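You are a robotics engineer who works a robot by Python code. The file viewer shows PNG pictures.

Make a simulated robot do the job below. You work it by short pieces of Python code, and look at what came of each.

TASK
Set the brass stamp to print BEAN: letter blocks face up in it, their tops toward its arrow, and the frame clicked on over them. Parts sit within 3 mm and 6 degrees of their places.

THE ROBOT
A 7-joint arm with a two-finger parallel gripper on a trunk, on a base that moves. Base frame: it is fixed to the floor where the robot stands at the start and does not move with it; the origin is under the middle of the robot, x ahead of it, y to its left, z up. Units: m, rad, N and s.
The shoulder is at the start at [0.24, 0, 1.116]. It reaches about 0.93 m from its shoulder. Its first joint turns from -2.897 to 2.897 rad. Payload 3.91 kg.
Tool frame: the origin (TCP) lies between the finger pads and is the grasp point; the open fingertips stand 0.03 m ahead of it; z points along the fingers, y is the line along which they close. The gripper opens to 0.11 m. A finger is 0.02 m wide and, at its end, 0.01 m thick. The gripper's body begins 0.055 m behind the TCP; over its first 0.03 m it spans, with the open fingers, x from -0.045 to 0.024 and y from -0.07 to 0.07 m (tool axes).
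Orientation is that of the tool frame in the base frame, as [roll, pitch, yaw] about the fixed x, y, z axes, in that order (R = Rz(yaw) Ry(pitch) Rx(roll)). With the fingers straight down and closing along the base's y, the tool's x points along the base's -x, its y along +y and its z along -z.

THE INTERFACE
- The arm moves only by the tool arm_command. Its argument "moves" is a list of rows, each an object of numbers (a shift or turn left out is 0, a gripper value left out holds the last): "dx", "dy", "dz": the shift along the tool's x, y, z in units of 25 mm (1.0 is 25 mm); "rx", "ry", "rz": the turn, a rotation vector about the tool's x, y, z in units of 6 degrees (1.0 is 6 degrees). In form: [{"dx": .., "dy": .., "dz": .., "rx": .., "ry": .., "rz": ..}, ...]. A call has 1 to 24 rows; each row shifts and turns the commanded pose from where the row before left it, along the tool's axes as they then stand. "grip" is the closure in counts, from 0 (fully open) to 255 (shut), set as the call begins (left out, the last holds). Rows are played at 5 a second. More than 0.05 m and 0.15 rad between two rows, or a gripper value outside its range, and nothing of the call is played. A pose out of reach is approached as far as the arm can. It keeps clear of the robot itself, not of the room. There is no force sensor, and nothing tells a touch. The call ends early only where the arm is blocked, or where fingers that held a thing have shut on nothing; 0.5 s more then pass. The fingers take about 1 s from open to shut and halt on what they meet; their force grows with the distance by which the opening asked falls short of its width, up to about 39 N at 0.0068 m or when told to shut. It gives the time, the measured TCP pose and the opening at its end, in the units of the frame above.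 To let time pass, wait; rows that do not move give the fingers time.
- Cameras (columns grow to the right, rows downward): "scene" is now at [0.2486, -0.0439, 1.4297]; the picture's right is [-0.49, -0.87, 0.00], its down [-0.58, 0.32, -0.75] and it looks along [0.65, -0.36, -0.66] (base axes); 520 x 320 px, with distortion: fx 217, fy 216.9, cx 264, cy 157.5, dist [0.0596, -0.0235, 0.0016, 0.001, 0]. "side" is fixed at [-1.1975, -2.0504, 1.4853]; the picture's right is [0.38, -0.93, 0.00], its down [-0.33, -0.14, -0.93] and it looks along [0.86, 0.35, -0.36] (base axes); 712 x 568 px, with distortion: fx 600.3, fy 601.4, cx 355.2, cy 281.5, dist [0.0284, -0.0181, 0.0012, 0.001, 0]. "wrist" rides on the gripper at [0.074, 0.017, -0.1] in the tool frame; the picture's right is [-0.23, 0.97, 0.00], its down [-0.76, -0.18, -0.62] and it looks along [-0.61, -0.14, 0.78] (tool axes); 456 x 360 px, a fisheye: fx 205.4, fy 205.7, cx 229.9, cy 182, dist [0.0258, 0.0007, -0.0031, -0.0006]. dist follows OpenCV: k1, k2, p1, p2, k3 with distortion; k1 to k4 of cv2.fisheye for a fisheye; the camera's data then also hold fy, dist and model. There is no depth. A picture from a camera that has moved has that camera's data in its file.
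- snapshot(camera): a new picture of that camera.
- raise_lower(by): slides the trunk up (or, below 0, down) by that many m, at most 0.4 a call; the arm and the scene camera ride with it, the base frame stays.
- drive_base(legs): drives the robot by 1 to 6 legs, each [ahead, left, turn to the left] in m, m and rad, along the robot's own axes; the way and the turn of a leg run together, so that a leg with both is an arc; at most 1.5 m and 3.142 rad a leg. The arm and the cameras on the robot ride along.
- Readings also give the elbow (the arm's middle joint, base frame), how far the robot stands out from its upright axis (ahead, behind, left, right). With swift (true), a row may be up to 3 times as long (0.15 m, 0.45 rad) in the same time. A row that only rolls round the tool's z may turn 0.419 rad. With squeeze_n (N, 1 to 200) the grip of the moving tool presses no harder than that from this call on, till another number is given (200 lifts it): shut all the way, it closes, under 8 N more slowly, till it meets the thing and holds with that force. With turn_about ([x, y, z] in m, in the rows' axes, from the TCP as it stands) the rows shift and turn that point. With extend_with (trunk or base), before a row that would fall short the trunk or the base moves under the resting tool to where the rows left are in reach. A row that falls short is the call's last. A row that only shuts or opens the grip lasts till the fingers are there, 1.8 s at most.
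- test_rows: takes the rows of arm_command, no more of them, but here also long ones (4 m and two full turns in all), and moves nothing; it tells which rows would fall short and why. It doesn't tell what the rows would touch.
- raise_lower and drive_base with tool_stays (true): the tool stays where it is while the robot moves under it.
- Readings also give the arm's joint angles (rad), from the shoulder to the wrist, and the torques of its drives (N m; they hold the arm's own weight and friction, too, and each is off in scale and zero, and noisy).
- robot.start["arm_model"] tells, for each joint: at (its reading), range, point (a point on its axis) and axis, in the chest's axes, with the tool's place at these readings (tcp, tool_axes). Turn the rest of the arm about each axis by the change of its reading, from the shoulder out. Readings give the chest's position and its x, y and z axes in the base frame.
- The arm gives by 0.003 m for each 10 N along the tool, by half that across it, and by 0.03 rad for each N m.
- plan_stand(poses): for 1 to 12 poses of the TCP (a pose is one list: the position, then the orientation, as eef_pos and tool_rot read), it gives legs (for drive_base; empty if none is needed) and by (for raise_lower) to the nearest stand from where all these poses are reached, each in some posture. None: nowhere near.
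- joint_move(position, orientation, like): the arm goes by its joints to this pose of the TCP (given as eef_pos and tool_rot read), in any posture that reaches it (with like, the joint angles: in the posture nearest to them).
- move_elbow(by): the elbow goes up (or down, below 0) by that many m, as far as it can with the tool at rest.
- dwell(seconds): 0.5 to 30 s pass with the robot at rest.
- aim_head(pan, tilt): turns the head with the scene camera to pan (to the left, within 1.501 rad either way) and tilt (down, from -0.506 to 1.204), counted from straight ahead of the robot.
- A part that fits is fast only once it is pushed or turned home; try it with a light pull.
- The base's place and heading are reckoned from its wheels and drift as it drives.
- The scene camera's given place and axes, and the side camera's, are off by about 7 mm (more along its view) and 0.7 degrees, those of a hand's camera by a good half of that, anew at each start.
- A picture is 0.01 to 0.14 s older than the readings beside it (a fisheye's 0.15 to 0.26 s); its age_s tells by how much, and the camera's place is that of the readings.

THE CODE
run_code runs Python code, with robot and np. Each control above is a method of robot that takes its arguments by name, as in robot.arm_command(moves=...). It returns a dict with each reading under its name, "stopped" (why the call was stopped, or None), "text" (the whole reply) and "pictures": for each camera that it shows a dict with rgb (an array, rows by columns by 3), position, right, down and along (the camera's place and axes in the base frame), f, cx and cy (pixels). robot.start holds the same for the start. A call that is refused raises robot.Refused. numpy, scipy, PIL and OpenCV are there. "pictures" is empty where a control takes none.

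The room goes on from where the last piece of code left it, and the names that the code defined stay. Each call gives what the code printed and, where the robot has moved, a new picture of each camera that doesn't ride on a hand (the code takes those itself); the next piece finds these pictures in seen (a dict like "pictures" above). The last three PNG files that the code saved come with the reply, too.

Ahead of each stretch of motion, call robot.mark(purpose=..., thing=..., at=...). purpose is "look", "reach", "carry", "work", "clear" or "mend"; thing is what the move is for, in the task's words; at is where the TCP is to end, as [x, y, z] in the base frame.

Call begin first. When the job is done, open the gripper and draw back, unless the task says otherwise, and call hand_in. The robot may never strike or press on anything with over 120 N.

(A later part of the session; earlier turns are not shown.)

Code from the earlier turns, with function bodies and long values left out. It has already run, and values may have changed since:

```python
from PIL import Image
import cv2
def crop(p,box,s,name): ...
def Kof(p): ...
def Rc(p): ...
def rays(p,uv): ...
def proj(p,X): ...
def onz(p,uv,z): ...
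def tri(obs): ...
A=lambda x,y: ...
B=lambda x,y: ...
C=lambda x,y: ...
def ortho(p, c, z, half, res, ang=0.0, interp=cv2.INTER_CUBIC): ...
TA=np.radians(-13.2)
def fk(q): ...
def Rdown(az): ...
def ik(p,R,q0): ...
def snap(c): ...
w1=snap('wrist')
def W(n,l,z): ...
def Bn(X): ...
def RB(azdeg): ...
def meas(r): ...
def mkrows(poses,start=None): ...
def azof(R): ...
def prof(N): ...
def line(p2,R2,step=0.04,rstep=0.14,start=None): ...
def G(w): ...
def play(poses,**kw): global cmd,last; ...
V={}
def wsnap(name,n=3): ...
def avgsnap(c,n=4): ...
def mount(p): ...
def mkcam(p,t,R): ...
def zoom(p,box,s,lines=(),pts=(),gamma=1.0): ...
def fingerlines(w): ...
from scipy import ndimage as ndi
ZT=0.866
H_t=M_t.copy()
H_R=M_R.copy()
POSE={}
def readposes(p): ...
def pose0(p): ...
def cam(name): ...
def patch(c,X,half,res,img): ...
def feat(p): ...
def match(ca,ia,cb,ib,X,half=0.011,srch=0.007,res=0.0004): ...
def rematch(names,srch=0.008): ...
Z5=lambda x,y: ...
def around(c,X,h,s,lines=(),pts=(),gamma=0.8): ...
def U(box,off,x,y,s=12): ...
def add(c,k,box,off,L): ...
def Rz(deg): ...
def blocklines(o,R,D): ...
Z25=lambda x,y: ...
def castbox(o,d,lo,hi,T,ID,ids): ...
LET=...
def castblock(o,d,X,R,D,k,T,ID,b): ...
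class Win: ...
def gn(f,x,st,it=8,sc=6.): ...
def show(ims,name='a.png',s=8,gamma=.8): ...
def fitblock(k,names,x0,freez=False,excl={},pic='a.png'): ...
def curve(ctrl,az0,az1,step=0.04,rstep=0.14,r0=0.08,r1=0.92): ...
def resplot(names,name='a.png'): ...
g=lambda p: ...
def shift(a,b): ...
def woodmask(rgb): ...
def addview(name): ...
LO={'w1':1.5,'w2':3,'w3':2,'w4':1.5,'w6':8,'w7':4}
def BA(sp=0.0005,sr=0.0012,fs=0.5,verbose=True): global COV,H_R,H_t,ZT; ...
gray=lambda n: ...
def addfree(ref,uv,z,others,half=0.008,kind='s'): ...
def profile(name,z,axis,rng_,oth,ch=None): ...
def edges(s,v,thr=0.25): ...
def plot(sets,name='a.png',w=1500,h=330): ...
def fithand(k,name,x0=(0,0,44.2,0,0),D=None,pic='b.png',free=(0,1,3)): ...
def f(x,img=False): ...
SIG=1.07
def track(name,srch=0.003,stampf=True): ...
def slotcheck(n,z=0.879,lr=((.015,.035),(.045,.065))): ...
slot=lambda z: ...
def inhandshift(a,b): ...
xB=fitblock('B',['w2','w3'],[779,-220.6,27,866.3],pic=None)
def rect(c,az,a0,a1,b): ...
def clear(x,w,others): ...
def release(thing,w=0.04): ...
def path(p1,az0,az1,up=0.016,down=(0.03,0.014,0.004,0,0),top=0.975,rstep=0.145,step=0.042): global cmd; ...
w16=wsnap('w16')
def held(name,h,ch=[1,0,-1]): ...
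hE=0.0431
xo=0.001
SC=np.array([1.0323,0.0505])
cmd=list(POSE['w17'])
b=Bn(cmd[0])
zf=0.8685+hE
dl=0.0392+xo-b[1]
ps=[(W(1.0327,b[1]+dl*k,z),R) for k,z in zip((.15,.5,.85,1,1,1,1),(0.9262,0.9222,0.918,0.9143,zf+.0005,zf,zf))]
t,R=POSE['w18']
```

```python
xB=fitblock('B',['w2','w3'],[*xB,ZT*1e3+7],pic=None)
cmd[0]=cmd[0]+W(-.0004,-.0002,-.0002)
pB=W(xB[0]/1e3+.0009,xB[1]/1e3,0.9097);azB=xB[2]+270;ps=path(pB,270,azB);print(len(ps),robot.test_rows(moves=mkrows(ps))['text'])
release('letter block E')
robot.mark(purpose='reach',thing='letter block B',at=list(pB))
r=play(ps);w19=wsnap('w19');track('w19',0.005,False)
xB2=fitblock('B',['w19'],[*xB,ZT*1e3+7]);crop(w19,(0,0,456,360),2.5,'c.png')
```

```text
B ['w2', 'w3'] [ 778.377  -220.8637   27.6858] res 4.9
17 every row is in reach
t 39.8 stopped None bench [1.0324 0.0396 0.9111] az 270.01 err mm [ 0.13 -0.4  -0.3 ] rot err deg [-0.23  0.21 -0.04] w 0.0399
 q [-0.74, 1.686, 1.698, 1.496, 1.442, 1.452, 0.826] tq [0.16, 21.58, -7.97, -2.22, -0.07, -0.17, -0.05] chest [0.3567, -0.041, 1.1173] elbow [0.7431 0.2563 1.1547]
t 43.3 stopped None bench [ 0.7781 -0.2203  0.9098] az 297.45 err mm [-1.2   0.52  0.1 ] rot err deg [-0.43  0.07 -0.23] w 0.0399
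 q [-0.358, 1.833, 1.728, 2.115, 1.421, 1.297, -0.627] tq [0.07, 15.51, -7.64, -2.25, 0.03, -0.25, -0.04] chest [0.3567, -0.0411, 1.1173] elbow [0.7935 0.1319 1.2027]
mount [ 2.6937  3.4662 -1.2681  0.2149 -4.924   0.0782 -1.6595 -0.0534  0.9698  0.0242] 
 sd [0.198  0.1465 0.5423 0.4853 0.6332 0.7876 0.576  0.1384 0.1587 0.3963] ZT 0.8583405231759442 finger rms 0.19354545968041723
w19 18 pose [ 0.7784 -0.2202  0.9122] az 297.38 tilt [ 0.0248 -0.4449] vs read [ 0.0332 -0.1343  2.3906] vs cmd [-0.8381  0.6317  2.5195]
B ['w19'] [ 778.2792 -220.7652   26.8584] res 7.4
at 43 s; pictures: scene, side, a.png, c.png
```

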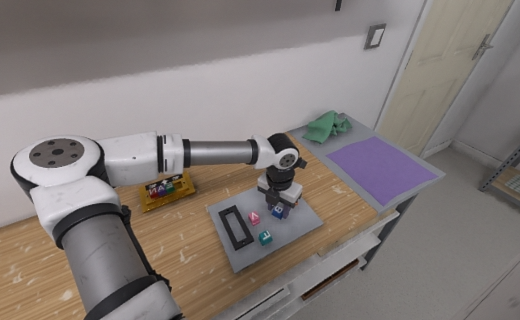

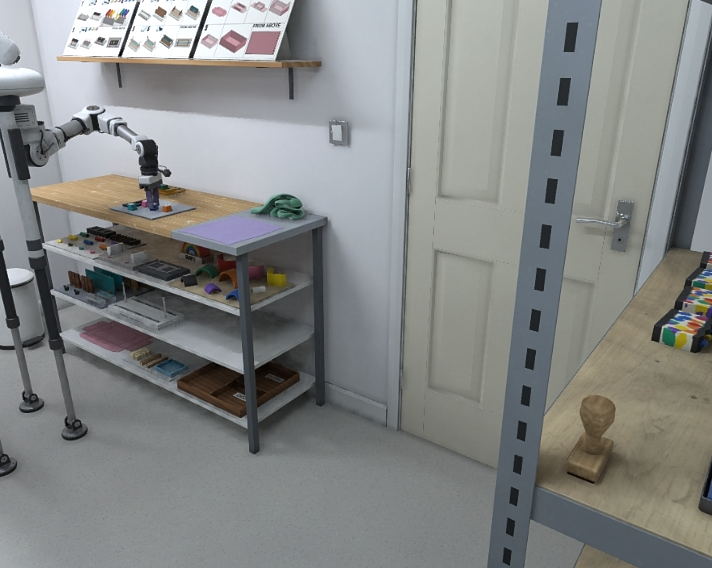

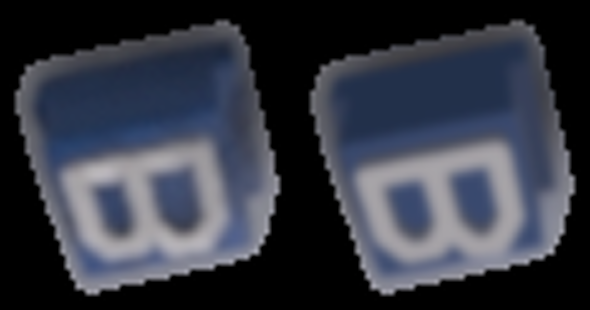

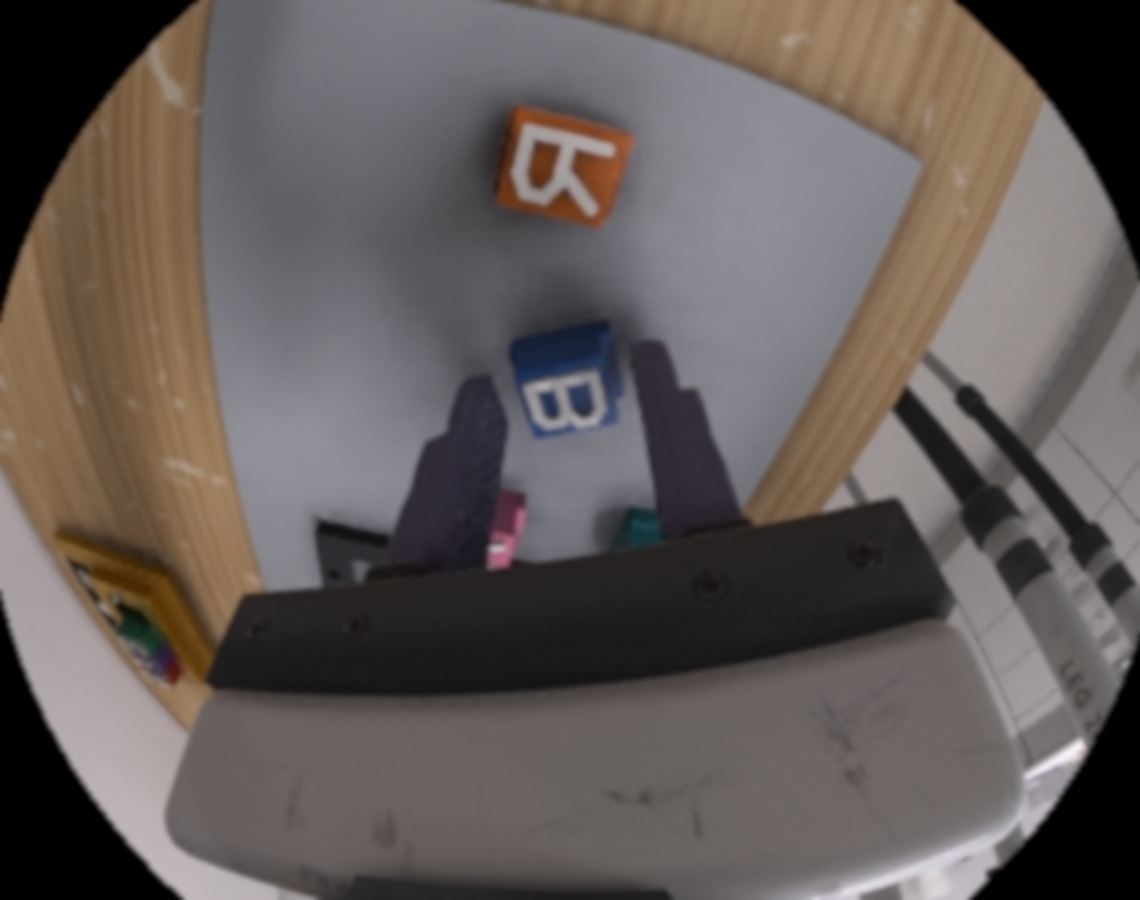

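```python
LO.update(w19=6,w15=4,w13=2,w17=2,w11=1.5)
r=play([tuple(cmd)],grip=255,squeeze_n=25);assert 0.022<r['width']<0.027
w20=wsnap('w20');track('w20',0.004,False);hB=POSE['w20'][0][2]-(ZT+0.007);print('hB',hB)
t,R=POSE['w20'];print('B in tool frame',R.T@(W(*fitblock('B',['w2','w3'],[*xB,ZT*1e3+7],pic=None)[:2],ZT*1e3+7)/1e3-t)*1e3)
yB=fithand('B','w20',(0.5,0,hB*1e3,0,0));assert abs(yB[0])<2 and 0.042<hB<0.047
robot.mark(purpose='carry',thing='letter block B',at=list(W(SC[0],SC[1]-.036,0.869+hB)))
ps=path(W(SC[0]+.0003,SC[1]-.036+yB[0]/1e3-0.002,0.883+hB),azB,270.1,up=0.03,down=(0.02,0.007,0.001,0,0,0));print(len(ps))
r=play(ps);w21=wsnap('w21');track('w21',0.005)
slotcheck('w21',lr=((.003,.007),))
held('w21',hB);fithand('B','w21',(0.5,0,hB*1e3,0,0))
Image.fromarray(zoom(cam('w21'),(130,40,310,240),5,[slot(.879)],gamma=.8)).save('a.png')
```

```text
t 44.7 stopped None bench [ 0.778  -0.2204  0.9098] az 297.40 err mm [-1.3   0.49  0.1 ] rot err deg [-0.45 -0.13 -0.29] w 0.0252
 q [-0.358, 1.833, 1.728, 2.115, 1.421, 1.297, -0.627] tq [0.03, 15.65, -7.35, -2.34, -0.08, -0.16, -0.05] chest [0.3567, -0.041, 1.1173] elbow [0.7935 0.1319 1.2027]
mount [ 2.7685  3.3646 -1.267  -0.3161 -5.3573 -0.098  -1.2112 -0.0503  0.9738  0.0227] 
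 sd [0.2197 0.1557 0.5649 0.5166 0.6547 0.855  0.6021 0.139  0.1656 0.3962] ZT 0.8587888262017132 finger rms 0.19106957648664832
w20 22 pose [ 0.7788 -0.2202  0.9097] az 297.36 tilt [ 0.0355 -0.4496] vs read [ 0.4116 -0.182  -0.1875] vs cmd [-0.5026  0.6145 -0.0166]
hB 0.04389452885128442
B ['w2', 'w3'] [ 778.3878 -220.7597   27.628 ] res 4.9
B in tool frame [-0.0427  0.4438 43.8969]
in hand B w20 [-0.2694 -0.1003  0.5726] res 9.5
17
t 48.2 stopped None bench [1.0328 0.0115 0.9255] az 270.07 err mm [ 0.15 -0.7  -1.39] rot err deg [-0.29  0.15 -0.03] w 0.0252
 q [-0.691, 1.703, 1.682, 1.487, 1.422, 1.47, 0.785] tq [-0.06, 21.31, -8.23, -2.06, -0.07, -0.07, -0.08] chest [0.3569, -0.0392, 1.1176] elbow [0.7545 0.241  1.1604]
mount [ 2.7384  3.3621 -1.2441 -0.3476 -5.2979 -0.0204 -1.2134 -0.0541  0.9647  0.0195] 
 sd [0.2183 0.1537 0.5639 0.5051 0.6423 0.8362 0.6005 0.139  0.1653 0.3962] ZT 0.8587865672281089 finger rms 0.18999964907198497
w21 58 pose [1.0328 0.0126 0.9253] az 270.06 tilt [-0.1844 -0.3351] vs read [ 0.3511  0.4602 -0.1332] vs cmd [ 0.186   0.3225 -1.6093]
n (0.003, 0.007) [(1004.3, 1.7), (1006.3, -1.8), (1015.4, -2.0)]
l [(-16.9, -1.7), (-14.2, 2.0), (1.0, -1.0), (18.5, 0.9)] arrow []
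bottom [(-18.0, -0.6), (-11.9, -2.2)] top [(9.3, -0.8), (12.4, 1.1)]
foot [(-16.6, -2.6), (15.8, 2.3)]
in hand B w21 [-0.5337 -0.423  -0.0161] res 9.6
at 48 s; pictures: scene, side, b.png, a.png
```

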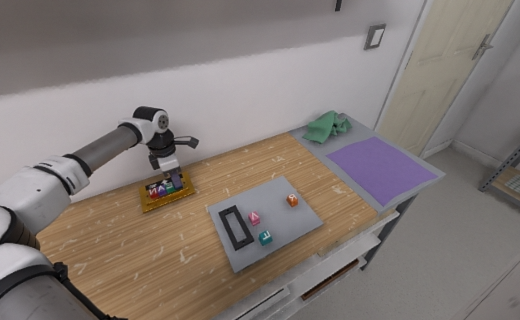

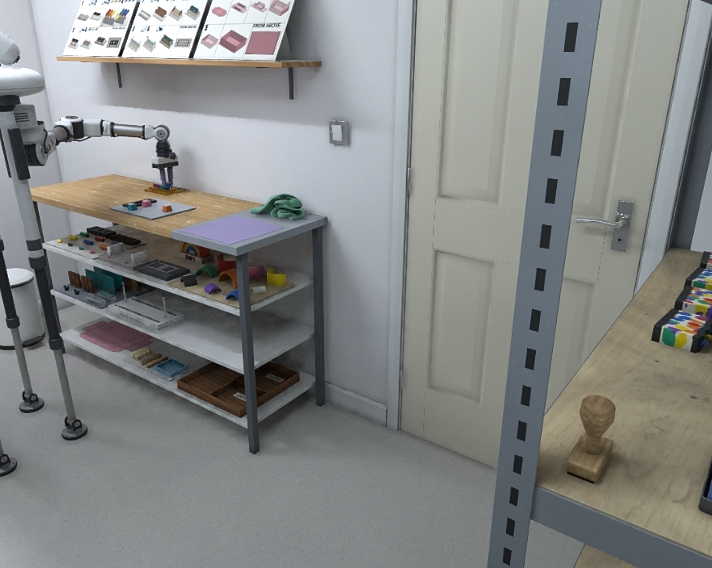

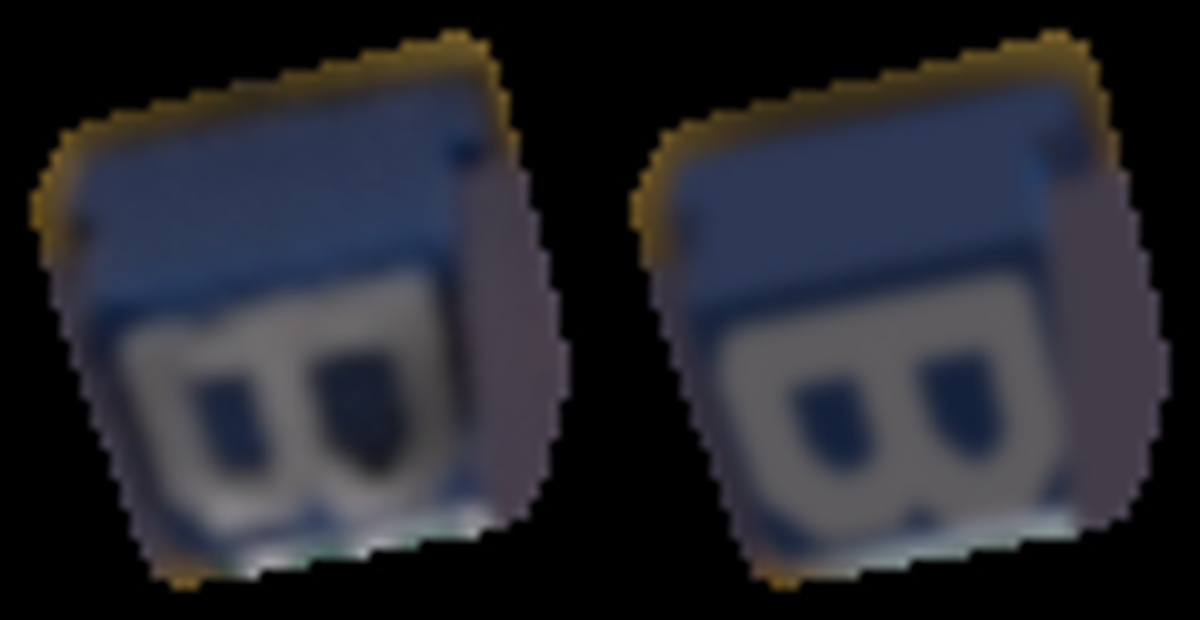

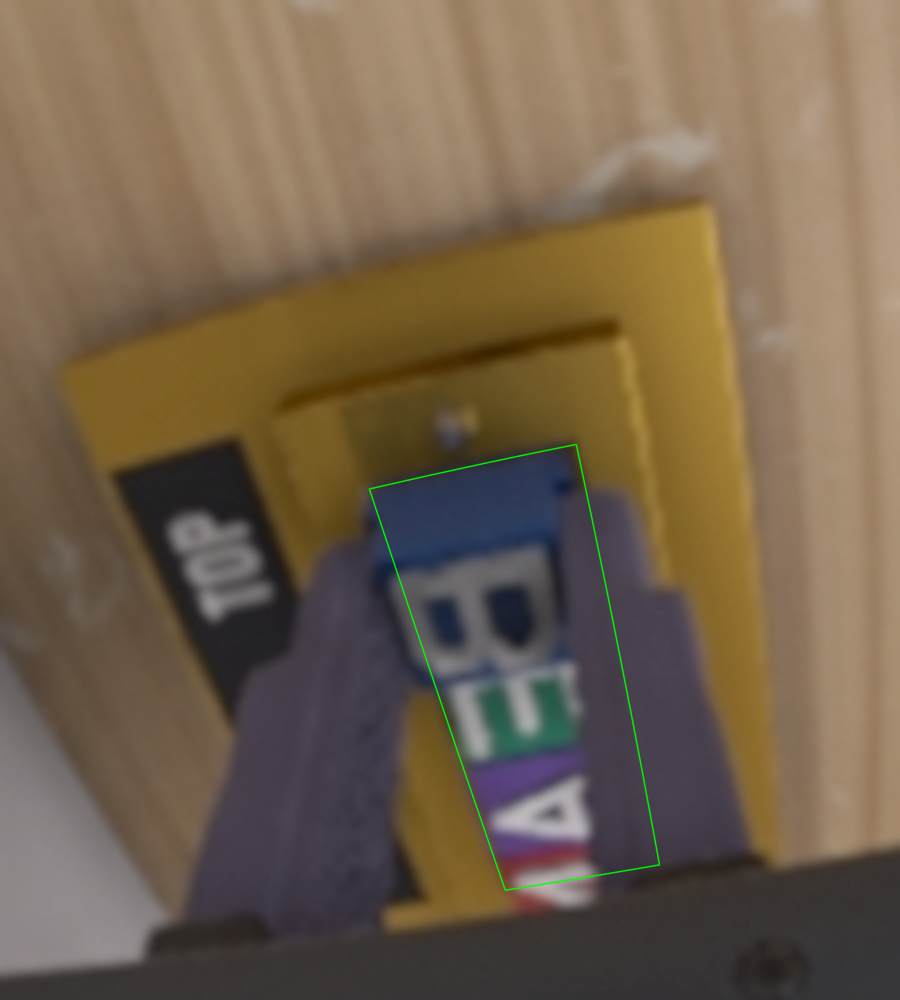

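```python
cmd=list(POSE['w21']);R=cmd[1];b=Bn(cmd[0]);zf=0.8684+hB
ps=[(W(b[0],b[1]+0.0026*k,z),R) for k,z in zip((.7,1,1,1,1,1,1,1),(0.9252,0.9245,0.9218,0.918,0.9145,zf,zf,zf))]
r=play(ps);w22=wsnap('w22');track('w22')
slotcheck('w22',lr=((.003,.007),));t,R=POSE['w22'];print('block bottom',Bn(t+R@[0,.0003,hB]));print(inhandshift('w21','w22'))
Image.fromarray(np.hstack([zoom(cam(n),(170,90,290,225),7,gamma=.7) for n in('w21','w22')])).save('a.png')
Image.fromarray(np.hstack([ortho(cam(n),W(0.80,-0.095,0),0.874,(0.04,0.08),0.0002,TA,cv2.INTER_LANCZOS4) for n in('w1','w6','w11','w15')])).point(lambda v:255*(v/255)**.6).save('b.png')
```

```text
t 49.9 stopped None bench [1.0322 0.0151 0.9138] az 270.07 err mm [-0.56 -0.05  1.51] rot err deg [ 0.05 -0.04  0.01] w 0.0252
 q [-0.695, 1.688, 1.696, 1.489, 1.436, 1.454, 0.785] tq [-0.17, 20.71, -7.91, -1.54, 0.0, -0.29, -0.06] chest [0.3569, -0.0392, 1.1176] elbow [0.7548 0.2429 1.1561]
mount [ 2.7082  3.3702 -1.2591 -0.3147 -5.0778  0.013  -1.205  -0.0554  0.9648  0.0201] 
 sd [0.2165 0.1521 0.5639 0.4963 0.6278 0.8212 0.6    0.1389 0.1652 0.3964] ZT 0.8587950245702869 finger rms 0.19017893102620834
w22 59 pose [1.0324 0.0147 0.9132] az 270.11 tilt [-0.2166 -0.3506] vs read [ 0.2161 -0.1513 -0.0366] vs cmd [-0.418  -0.4091  0.922 ]
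n (0.003, 0.007) [(1004.2, 1.8), (1006.1, -2.0), (1015.3, -1.4), (1049.1, 1.5)]
l [(-17.1, -1.6), (-14.2, 2.0), (1.5, -1.6), (14.0, 1.5)] arrow [(31.1, 1.0)]
block bottom [1.0319 0.0145 0.8693]
(0.9320037258517413, array([-0.1388, -0.2139], dtype=float32))
at 50 s; pictures: scene, side, a.png, b.png
```

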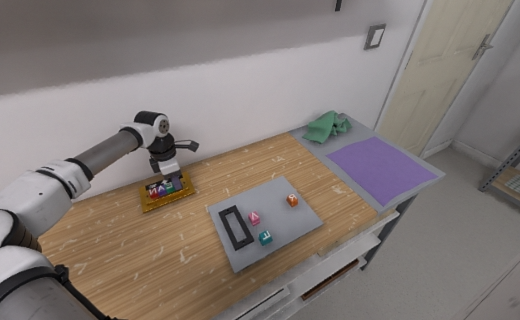

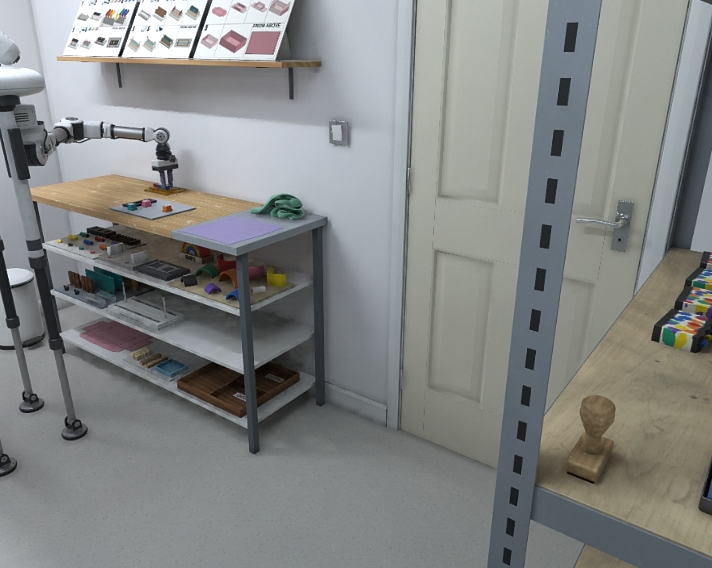

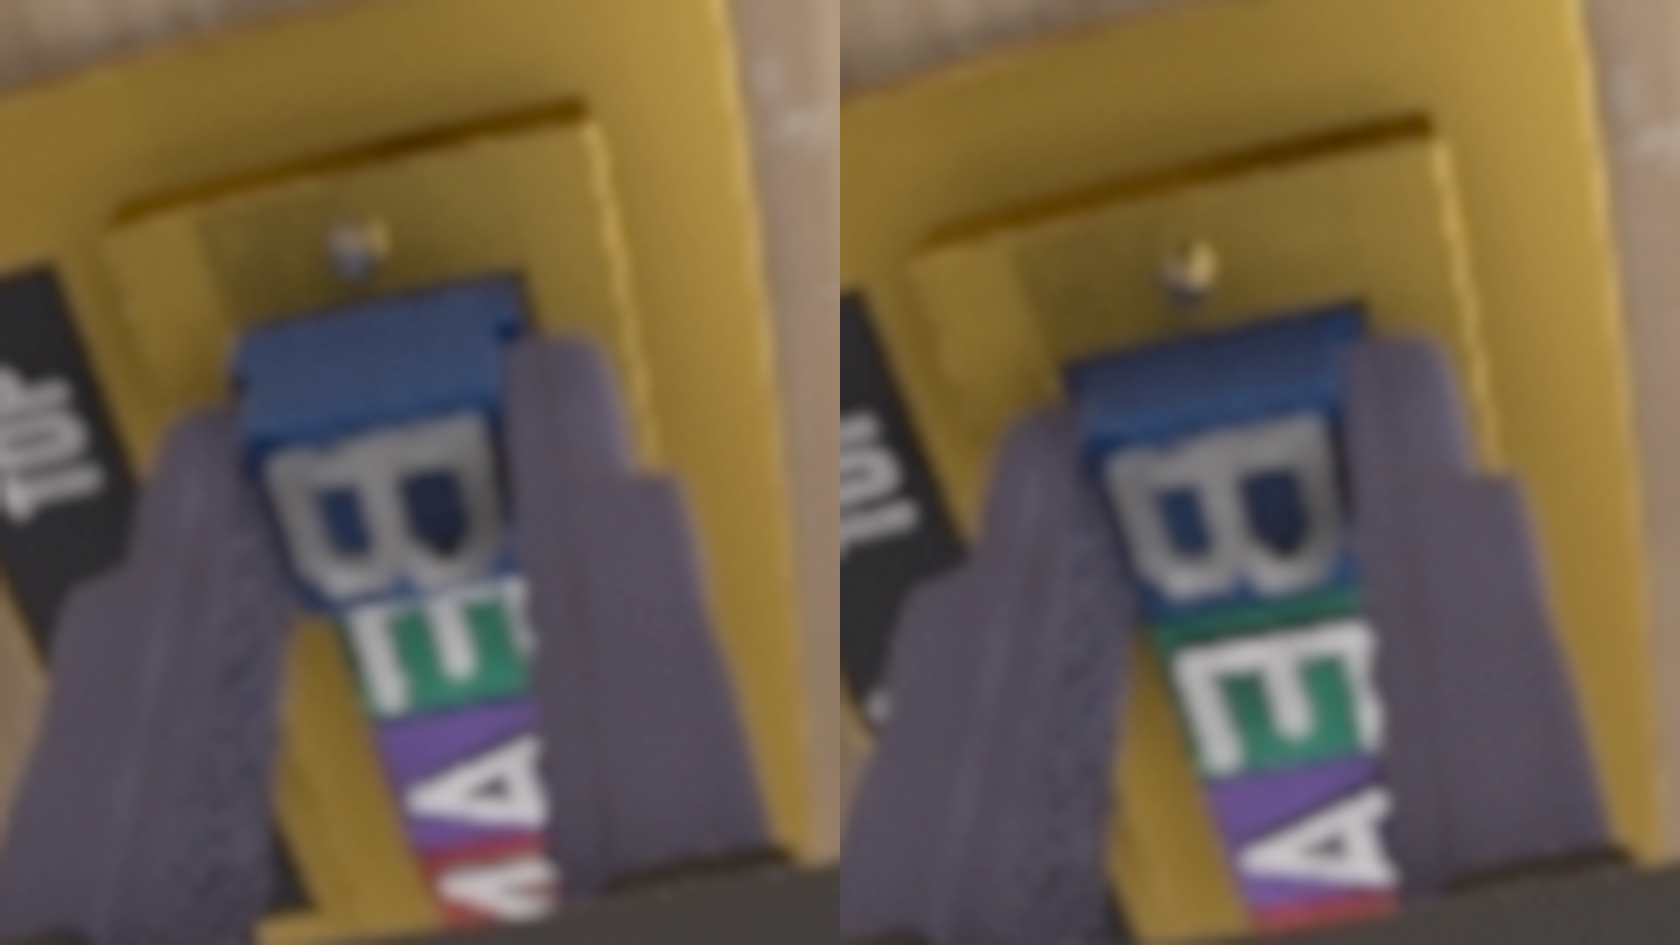

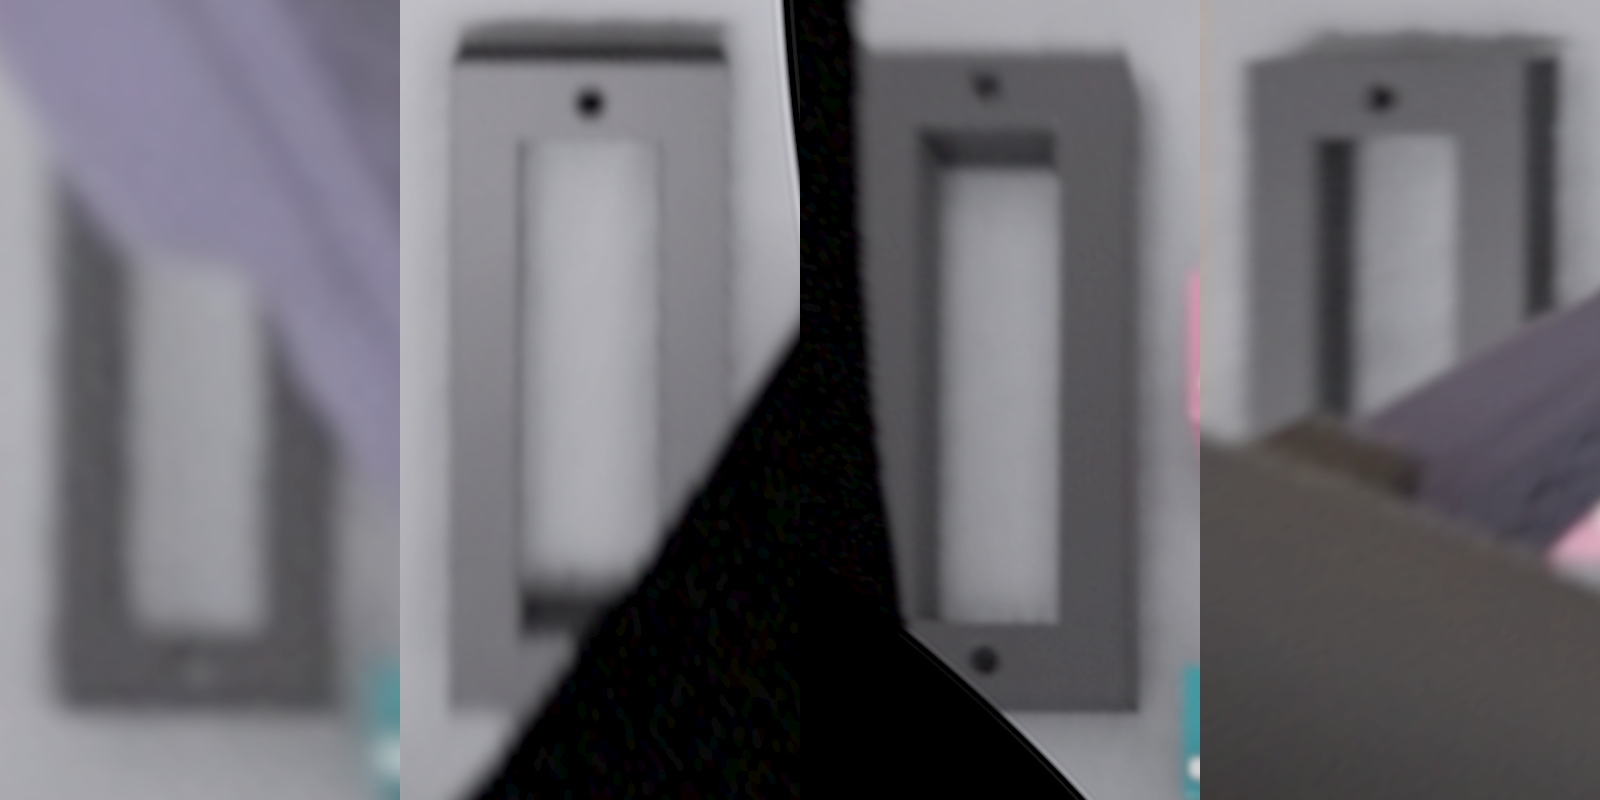

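```python
def gripmask(w,dil=3):
    m=np.zeros((360,456),np.uint8);c=mkcam(w1,H_t,H_R)
    for s in(-1,1):
        for (z0,z1,th) in((0,.031,.0105),(-.06,0.002,.018)):
            P_=[[x,s*(w/2+y),z] for x in(-.01,.01) for y in(0,th) for z in(z0,z1)];cv2.fillConvexPoly(m,cv2.convexHull(np.round(proj(c,P_)).astype(np.int32)),1)
    cv2.fillPoly(m,[np.round(np.array([(243,593),(520,563),(700,535),(898,497),(960,600),(1030,800),(1000,900),(160,900),(160,810),(205,680)])/2.5).astype(np.int32)],1)
    m=(m>0)|(w1['rgb'].max(2)<12)
    return ndi.binary_dilation(m,iterations=dil)
def castframe(o,d,X,R,D,T,ID):
    o=(o-X)@R;d=d@R;L,Wd,Li,Wi,H,hp,hr=D
    for lo,hi in(([-L/2,-Wd/2],[L/2,-Wi/2]),([-L/2,Wi/2],[L/2,Wd/2]),([-L/2,-Wd/2],[-Li/2,Wd/2]),([Li/2,-Wd/2],[L/2,Wd/2])):castbox(o,d,lo+[0],hi+[H],T,ID,[1,2,3])
    q=o+d*T[:,None];top=ID==3
    ID[top]=20+np.clip(((q[top,0]/L+.5)*6).astype(int),0,5)+6*(q[top,1]>0)
    ID[top&(np.hypot(abs(q[:,0])-hp,q[:,1])<hr)]=4
def framelines(X,R,D):
    L,Wd,Li,Wi,H=D[:5];return [np.array([[a*l/2,b*w/2,z] for a,b in[(-1,-1),(1,-1),(1,1),(-1,1),(-1,-1)]])@R.T+X for l,w in((L,Wd),(Li,Wi)) for z in(0,H)]
zm=ZT+0.007;x0=np.array([803.5,-93,0,128,55,98,27.5,9.5,56.5,2.7])
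names=['w1','w2','w6','w12','w16']
ws=[Win(cam(n),np.vstack([np.linspace(a,b,6) for l in framelines(W(x0[0]/1e3,x0[1]/1e3,zm),Rz(0),x0[3:]/1e3) for a,b in zip(l[:-1],l[1:])]),3,gripmask(V[n]['read']['width']),grid=7) for n in names]
def f(x,img=False):
    o=[w.res(lambda o,d,T,ID:castframe(o,d,W(x[0]/1e3,x[1]/1e3,zm),Rz(x[2]),x[3:]/1e3,T,ID),SIG,img) for w in ws]
    return o if img else np.concatenate(o)
xF_,e=gn(f,x0,[.2,.2,.2,.3,.3,.3,.3,.3,.3,.2],it=5);print(xF_,e,zm);show(f(xF_,True),s=3,gamma=.6)
LET['V']=[[(-1,1),(0,-1),(1,1)]];LET['F']=[[(-1,1),(1,1),(1,-1)],[(1,0),(-.55,0)]]
xV=fitblock('V',['w12'],[798,-151,180,zm*1e3],pic=None);xF=fitblock('F',['w12','w2'],[730,-151,90,zm*1e3],pic='b.png')
```

```text
[804.2851 -92.7041  -0.1174 127.5803  54.2943  98.6007  28.7903   9.5718  56.2857   2.8231] 3.7584258828597545 0.8657950245702869
V ['w12'] [ 796.3754 -148.7009  180.0845] res 6.4
F ['w12', 'w2'] [ 731.2482 -150.459    86.8419] res 28.3
at 50 s; pictures: a.png, b.png
```

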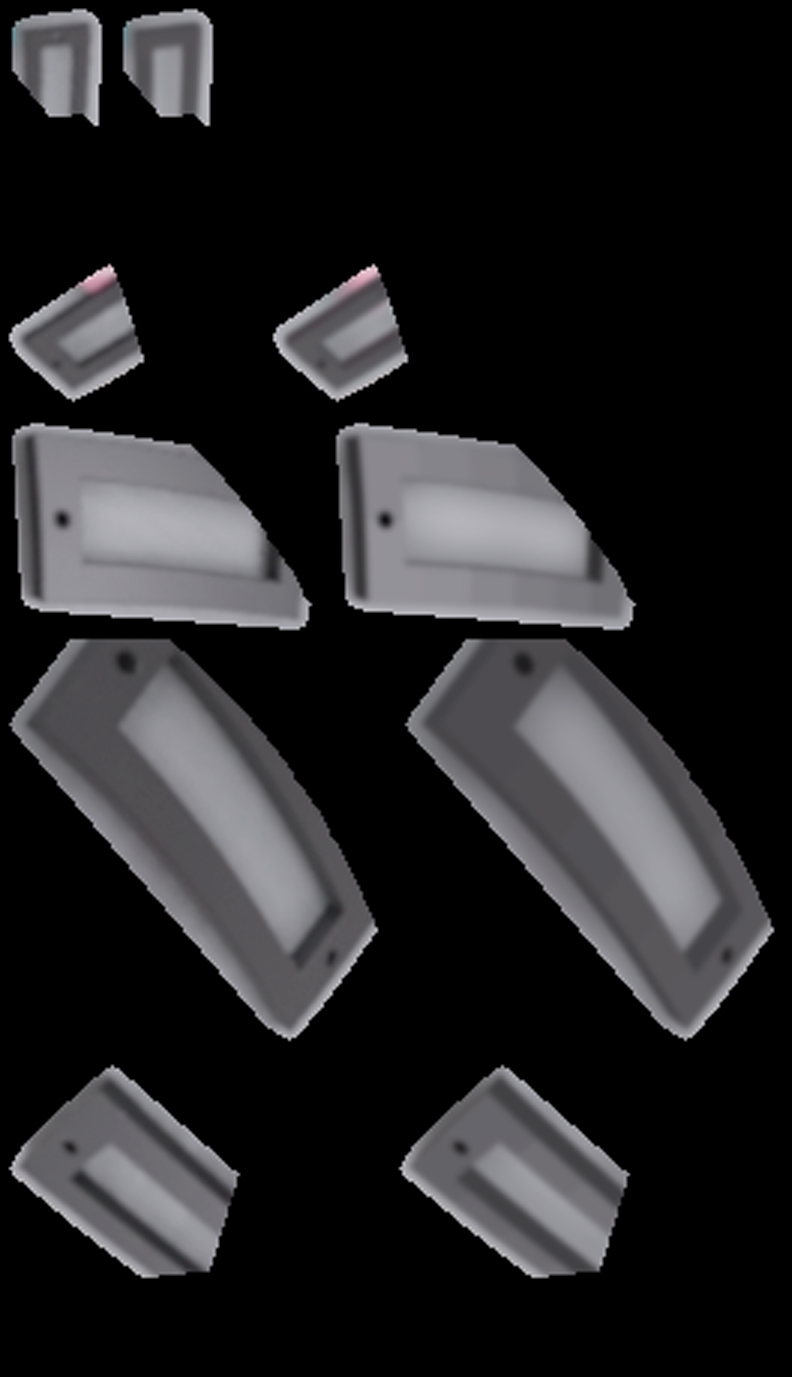

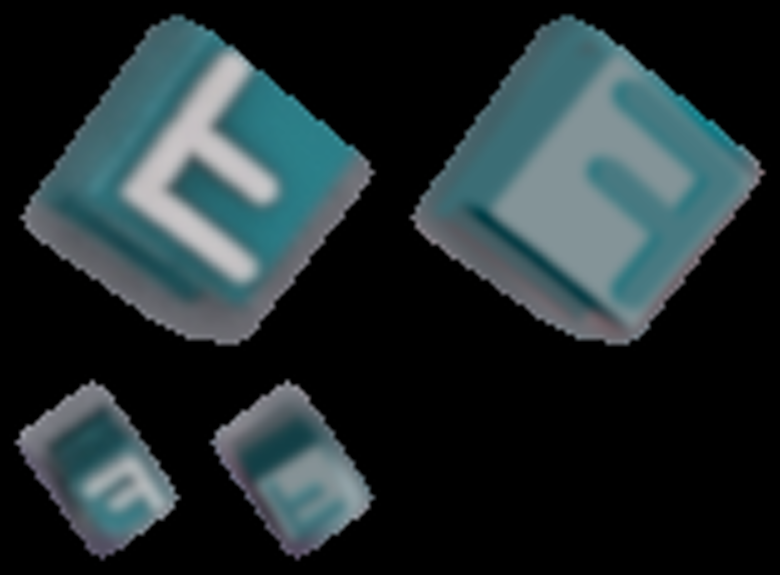

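```python
DF=xF_[3:]/1e3;cmd[0]=cmd[0]+W(-.0002,-.0002,.0006)
pF=W(xF_[0]/1e3+.0005,xF_[1]/1e3,zm+0.032)
release('letter block B')
robot.mark(purpose='reach',thing='frame',at=list(pF))
ps=path(pF+[0,0,0.033],270,179.9,down=(0.012,0.003,0,0,0),top=0.965);print(len(ps))
r=play(ps,grip=G(0.061));w23=wsnap('w23');track('w23',0.005,False)
def fitframe(names,x0,free=(0,1,2),pic='a.png',excl=None):
    x0=np.array(x0,float);free=list(free)
    ws=[Win(cam(n),np.vstack([np.linspace(a,b,6) for l in framelines(W(x0[0],x0[1],x0[3])/1e3,Rz(x0[2]),DF) for a,b in zip(l[:-1],l[1:])]),3,gripmask(V[n]['read']['width']),grid=7) for n in names]
    def f(y,img=False):
        x=x0.copy();x[free]=y;o=[w.res(lambda o,d,T,ID:castframe(o,d,W(x[0],x[1],x[3])/1e3,Rz(x[2]),DF,T,ID),SIG,img) for w in ws]
        return o if img else np.concatenate(o)
    y,e=gn(f,x0[free],np.array([.2,.2,.2,.3])[free],it=6);print('frame',names,y,e)
    if pic:show(f(y,True),pic,4,.6)
    return y
xF2=fitframe(['w23'],[*xF_[:3],zm*1e3],pic=None);fitblock('V',['w23'],[*xV,zm*1e3],excl={'w23':gripmask(.061)},pic=None)
t,R=POSE['w23'];L=[np.array([[x,s*(r['width']/2+y),0] for x,y in[(-.01,0),(.01,0),(.01,.01),(-.01,.01),(-.01,0)]])@R.T+np.r_[t[:2],zm] for s in(-1,1)]
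Image.fromarray(zoom(cam('w23'),(80,0,380,240),4,L,gamma=.7)).save('c.png')
sc23=avgsnap('scene');Image.fromarray(ortho(sc23,W(1.02,0.05,0),0.89,(0.1,0.08),0.00025,TA,cv2.INTER_LANCZOS4)).save('a.png')
```

```text
t 50.7 stopped None bench [1.0322 0.0151 0.9137] az 270.07 err mm [-0.36  0.15  0.81] rot err deg [ 0.05 -0.04  0.01] w 0.0401
 q [-0.695, 1.688, 1.696, 1.491, 1.436, 1.454, 0.785] tq [0.17, 21.43, -8.15, -2.14, -0.04, -0.17, -0.03] chest [0.3569, -0.0392, 1.1176] elbow [0.7548 0.2429 1.1561]
19
t 54.6 stopped None bench [ 0.8047 -0.0923  0.9311] az 179.93 err mm [-0.05  0.43  0.3 ] rot err deg [-0.02 -0.17  0.03] w 0.0607
 q [-0.763, 1.709, 1.581, 2.255, 1.473, 1.475, 1.655] tq [-0.35, 15.0, -7.02, -1.82, -0.07, -0.07, -0.08] chest [0.3569, -0.0392, 1.1176] elbow [0.7375 0.2613 1.1646]
mount [ 2.7923  3.3937 -1.2772 -0.0378 -5.4306  0.1014 -1.133  -0.0471  0.9836  0.0203] 
 sd [0.1971 0.1453 0.5469 0.4382 0.5565 0.8039 0.5746 0.1386 0.1603 0.3964] ZT 0.8588669752408131 finger rms 0.19056810837518365
w23 40 pose [ 0.8045 -0.0923  0.9304] az 179.86 tilt [0.1897 0.0217] vs read [-0.3527 -0.3352 -0.6685] vs cmd [-0.2533  0.4156 -0.4194]
frame ['w23'] [804.5144 -93.1039  -0.2692] 4.038726585628874
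V ['w23'] [ 795.7095 -149.1478  179.0868] res 6.6
at 55 s; pictures: scene, side, c.png, a.png
```

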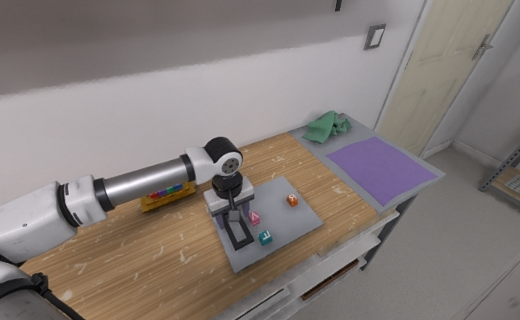

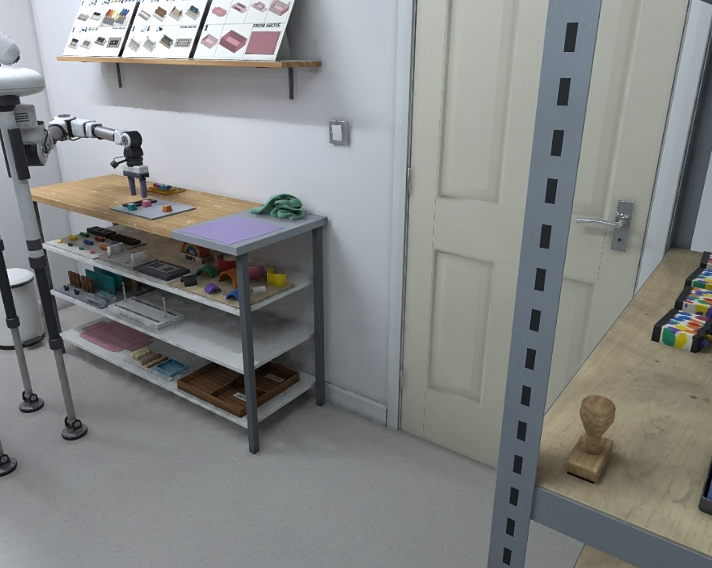

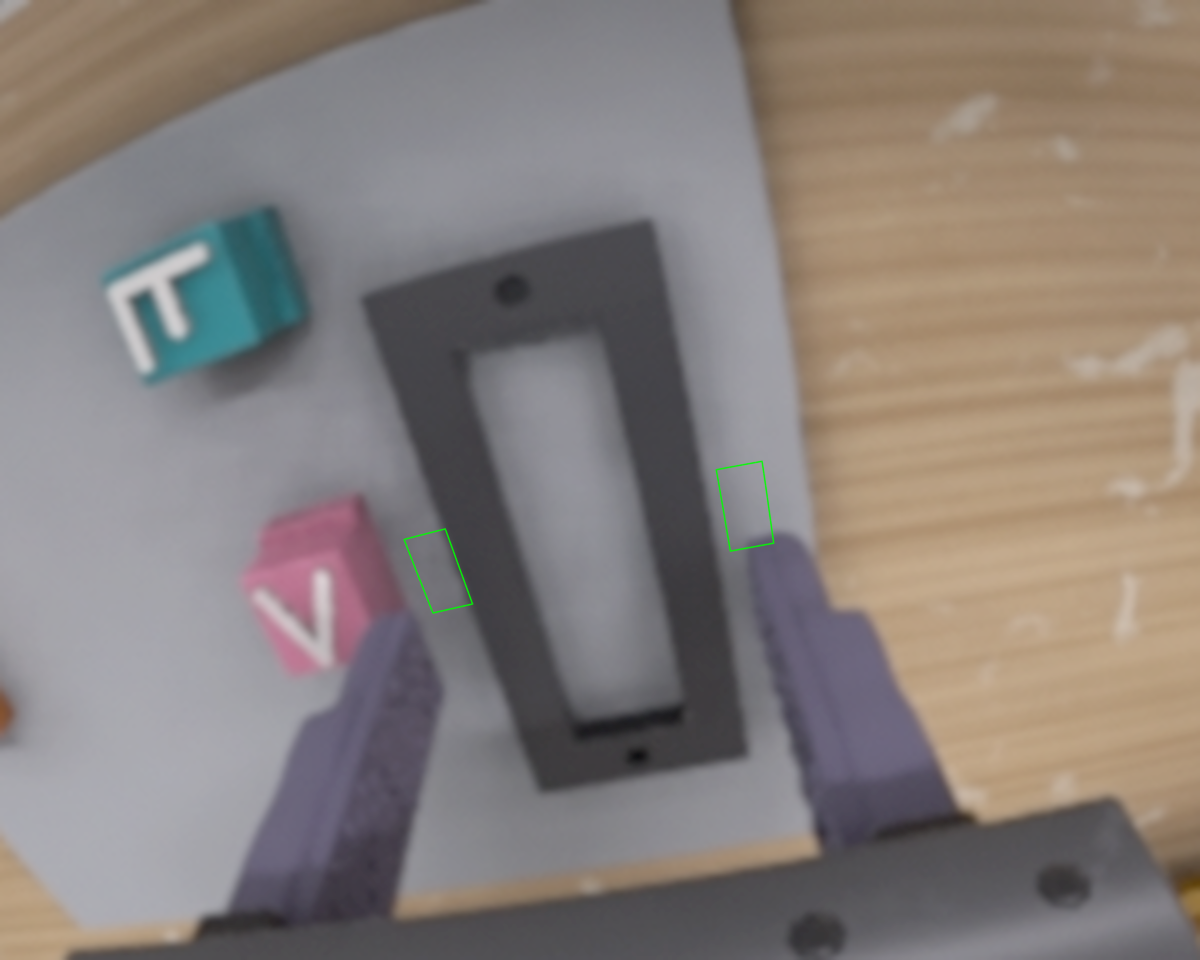

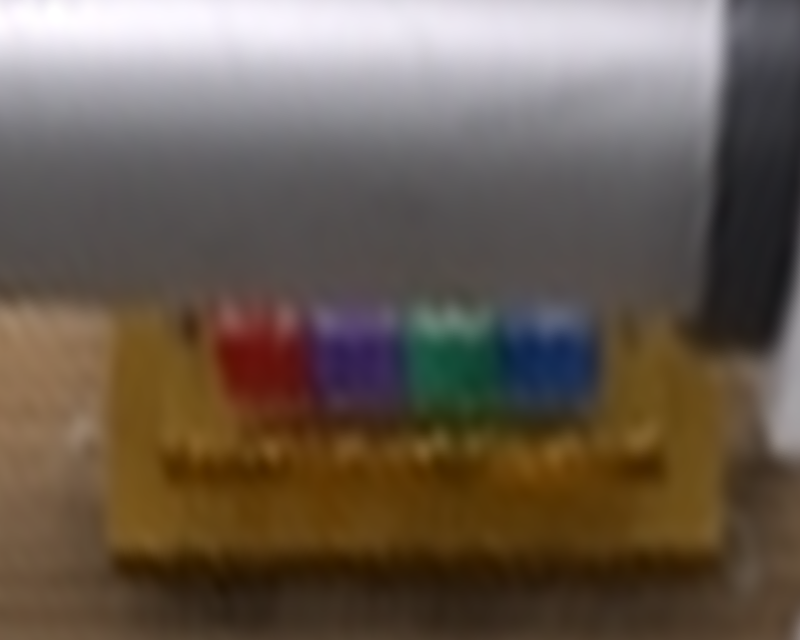

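```python
cmd=list(POSE['w23']);zm=ZT+0.007
ps=line(W(0.8045,-0.0931,zm+0.0322),RB(179.8),step=0.014)
r=play(ps+ps[-1:]);assert r['stopped'] is None
r=play([tuple(cmd)],grip=255,squeeze_n=38)
w24=wsnap('w24');track('w24',0.004,False)
xF3=fitframe(['w24'],[*xF2,(ZT+.007)*1e3],pic='a.png');fitframe(['w24'],[*xF2,(ZT+.007)*1e3],free=(0,1,2,3),pic=None)
t,R=POSE['w24'];FH=R.T@(W(xF3[0]/1e3,xF3[1]/1e3,ZT+.007)-t);FR=R.T@Rz(xF3[2]);print(FH*1e3,FR)
crop(w24,(0,0,456,360),2.5,'c.png')
```

```text
t 55.8 stopped None bench [ 0.8037 -0.095   0.8979] az 179.93 err mm [-0.78 -1.88 -0.17] rot err deg [-0.02 -0.17  0.13] w 0.0607
 q [-0.747, 1.672, 1.651, 2.253, 1.548, 1.445, 1.641] tq [-0.71, 14.09, -6.33, -0.86, 0.04, -0.16, -0.09] chest [0.356, -0.0397, 1.1139] elbow [0.7445 0.2608 1.1478]
t 56.9 stopped None bench [ 0.8038 -0.0945  0.8982] az 179.93 err mm [-0.67 -1.44  0.13] rot err deg [-0.02 -0.17  0.13] w 0.0547
 q [-0.749, 1.672, 1.651, 2.253, 1.546, 1.445, 1.642] tq [-0.07, 14.47, -6.95, -0.75, -0.05, -0.11, -0.1] chest [0.356, -0.0397, 1.1139] elbow [0.7445 0.2608 1.1478]
mount [ 2.8089  3.4433 -1.2824  0.1264 -5.5312  0.0546 -1.115  -0.0461  0.9858  0.018 ] 
 sd [0.1867 0.1422 0.5379 0.4238 0.5308 0.7938 0.5606 0.1384 0.1577 0.3964] ZT 0.8588849885575582 finger rms 0.19259198050198456
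w24 20 pose [ 0.8046 -0.0937  0.8983] az 179.85 tilt [ 0.2189 -0.0213] vs read [ 0.3436  0.4629 -0.3388] vs cmd [ 0.0906 -0.6368  0.1966]
frame ['w24'] [804.6744 -94.1685  -0.5179] 4.457817232356358
frame ['w24'] [804.5733 -93.9952  -0.5034 866.5967] 4.424576073146022
[ 0.0388 -0.4198 32.3789] [[-1.     -0.0064 -0.0038]
 [-0.0064  1.     -0.0004]
 [ 0.0038 -0.0003 -1.    ]]
at 57 s; pictures: scene, side, a.png, c.png
```

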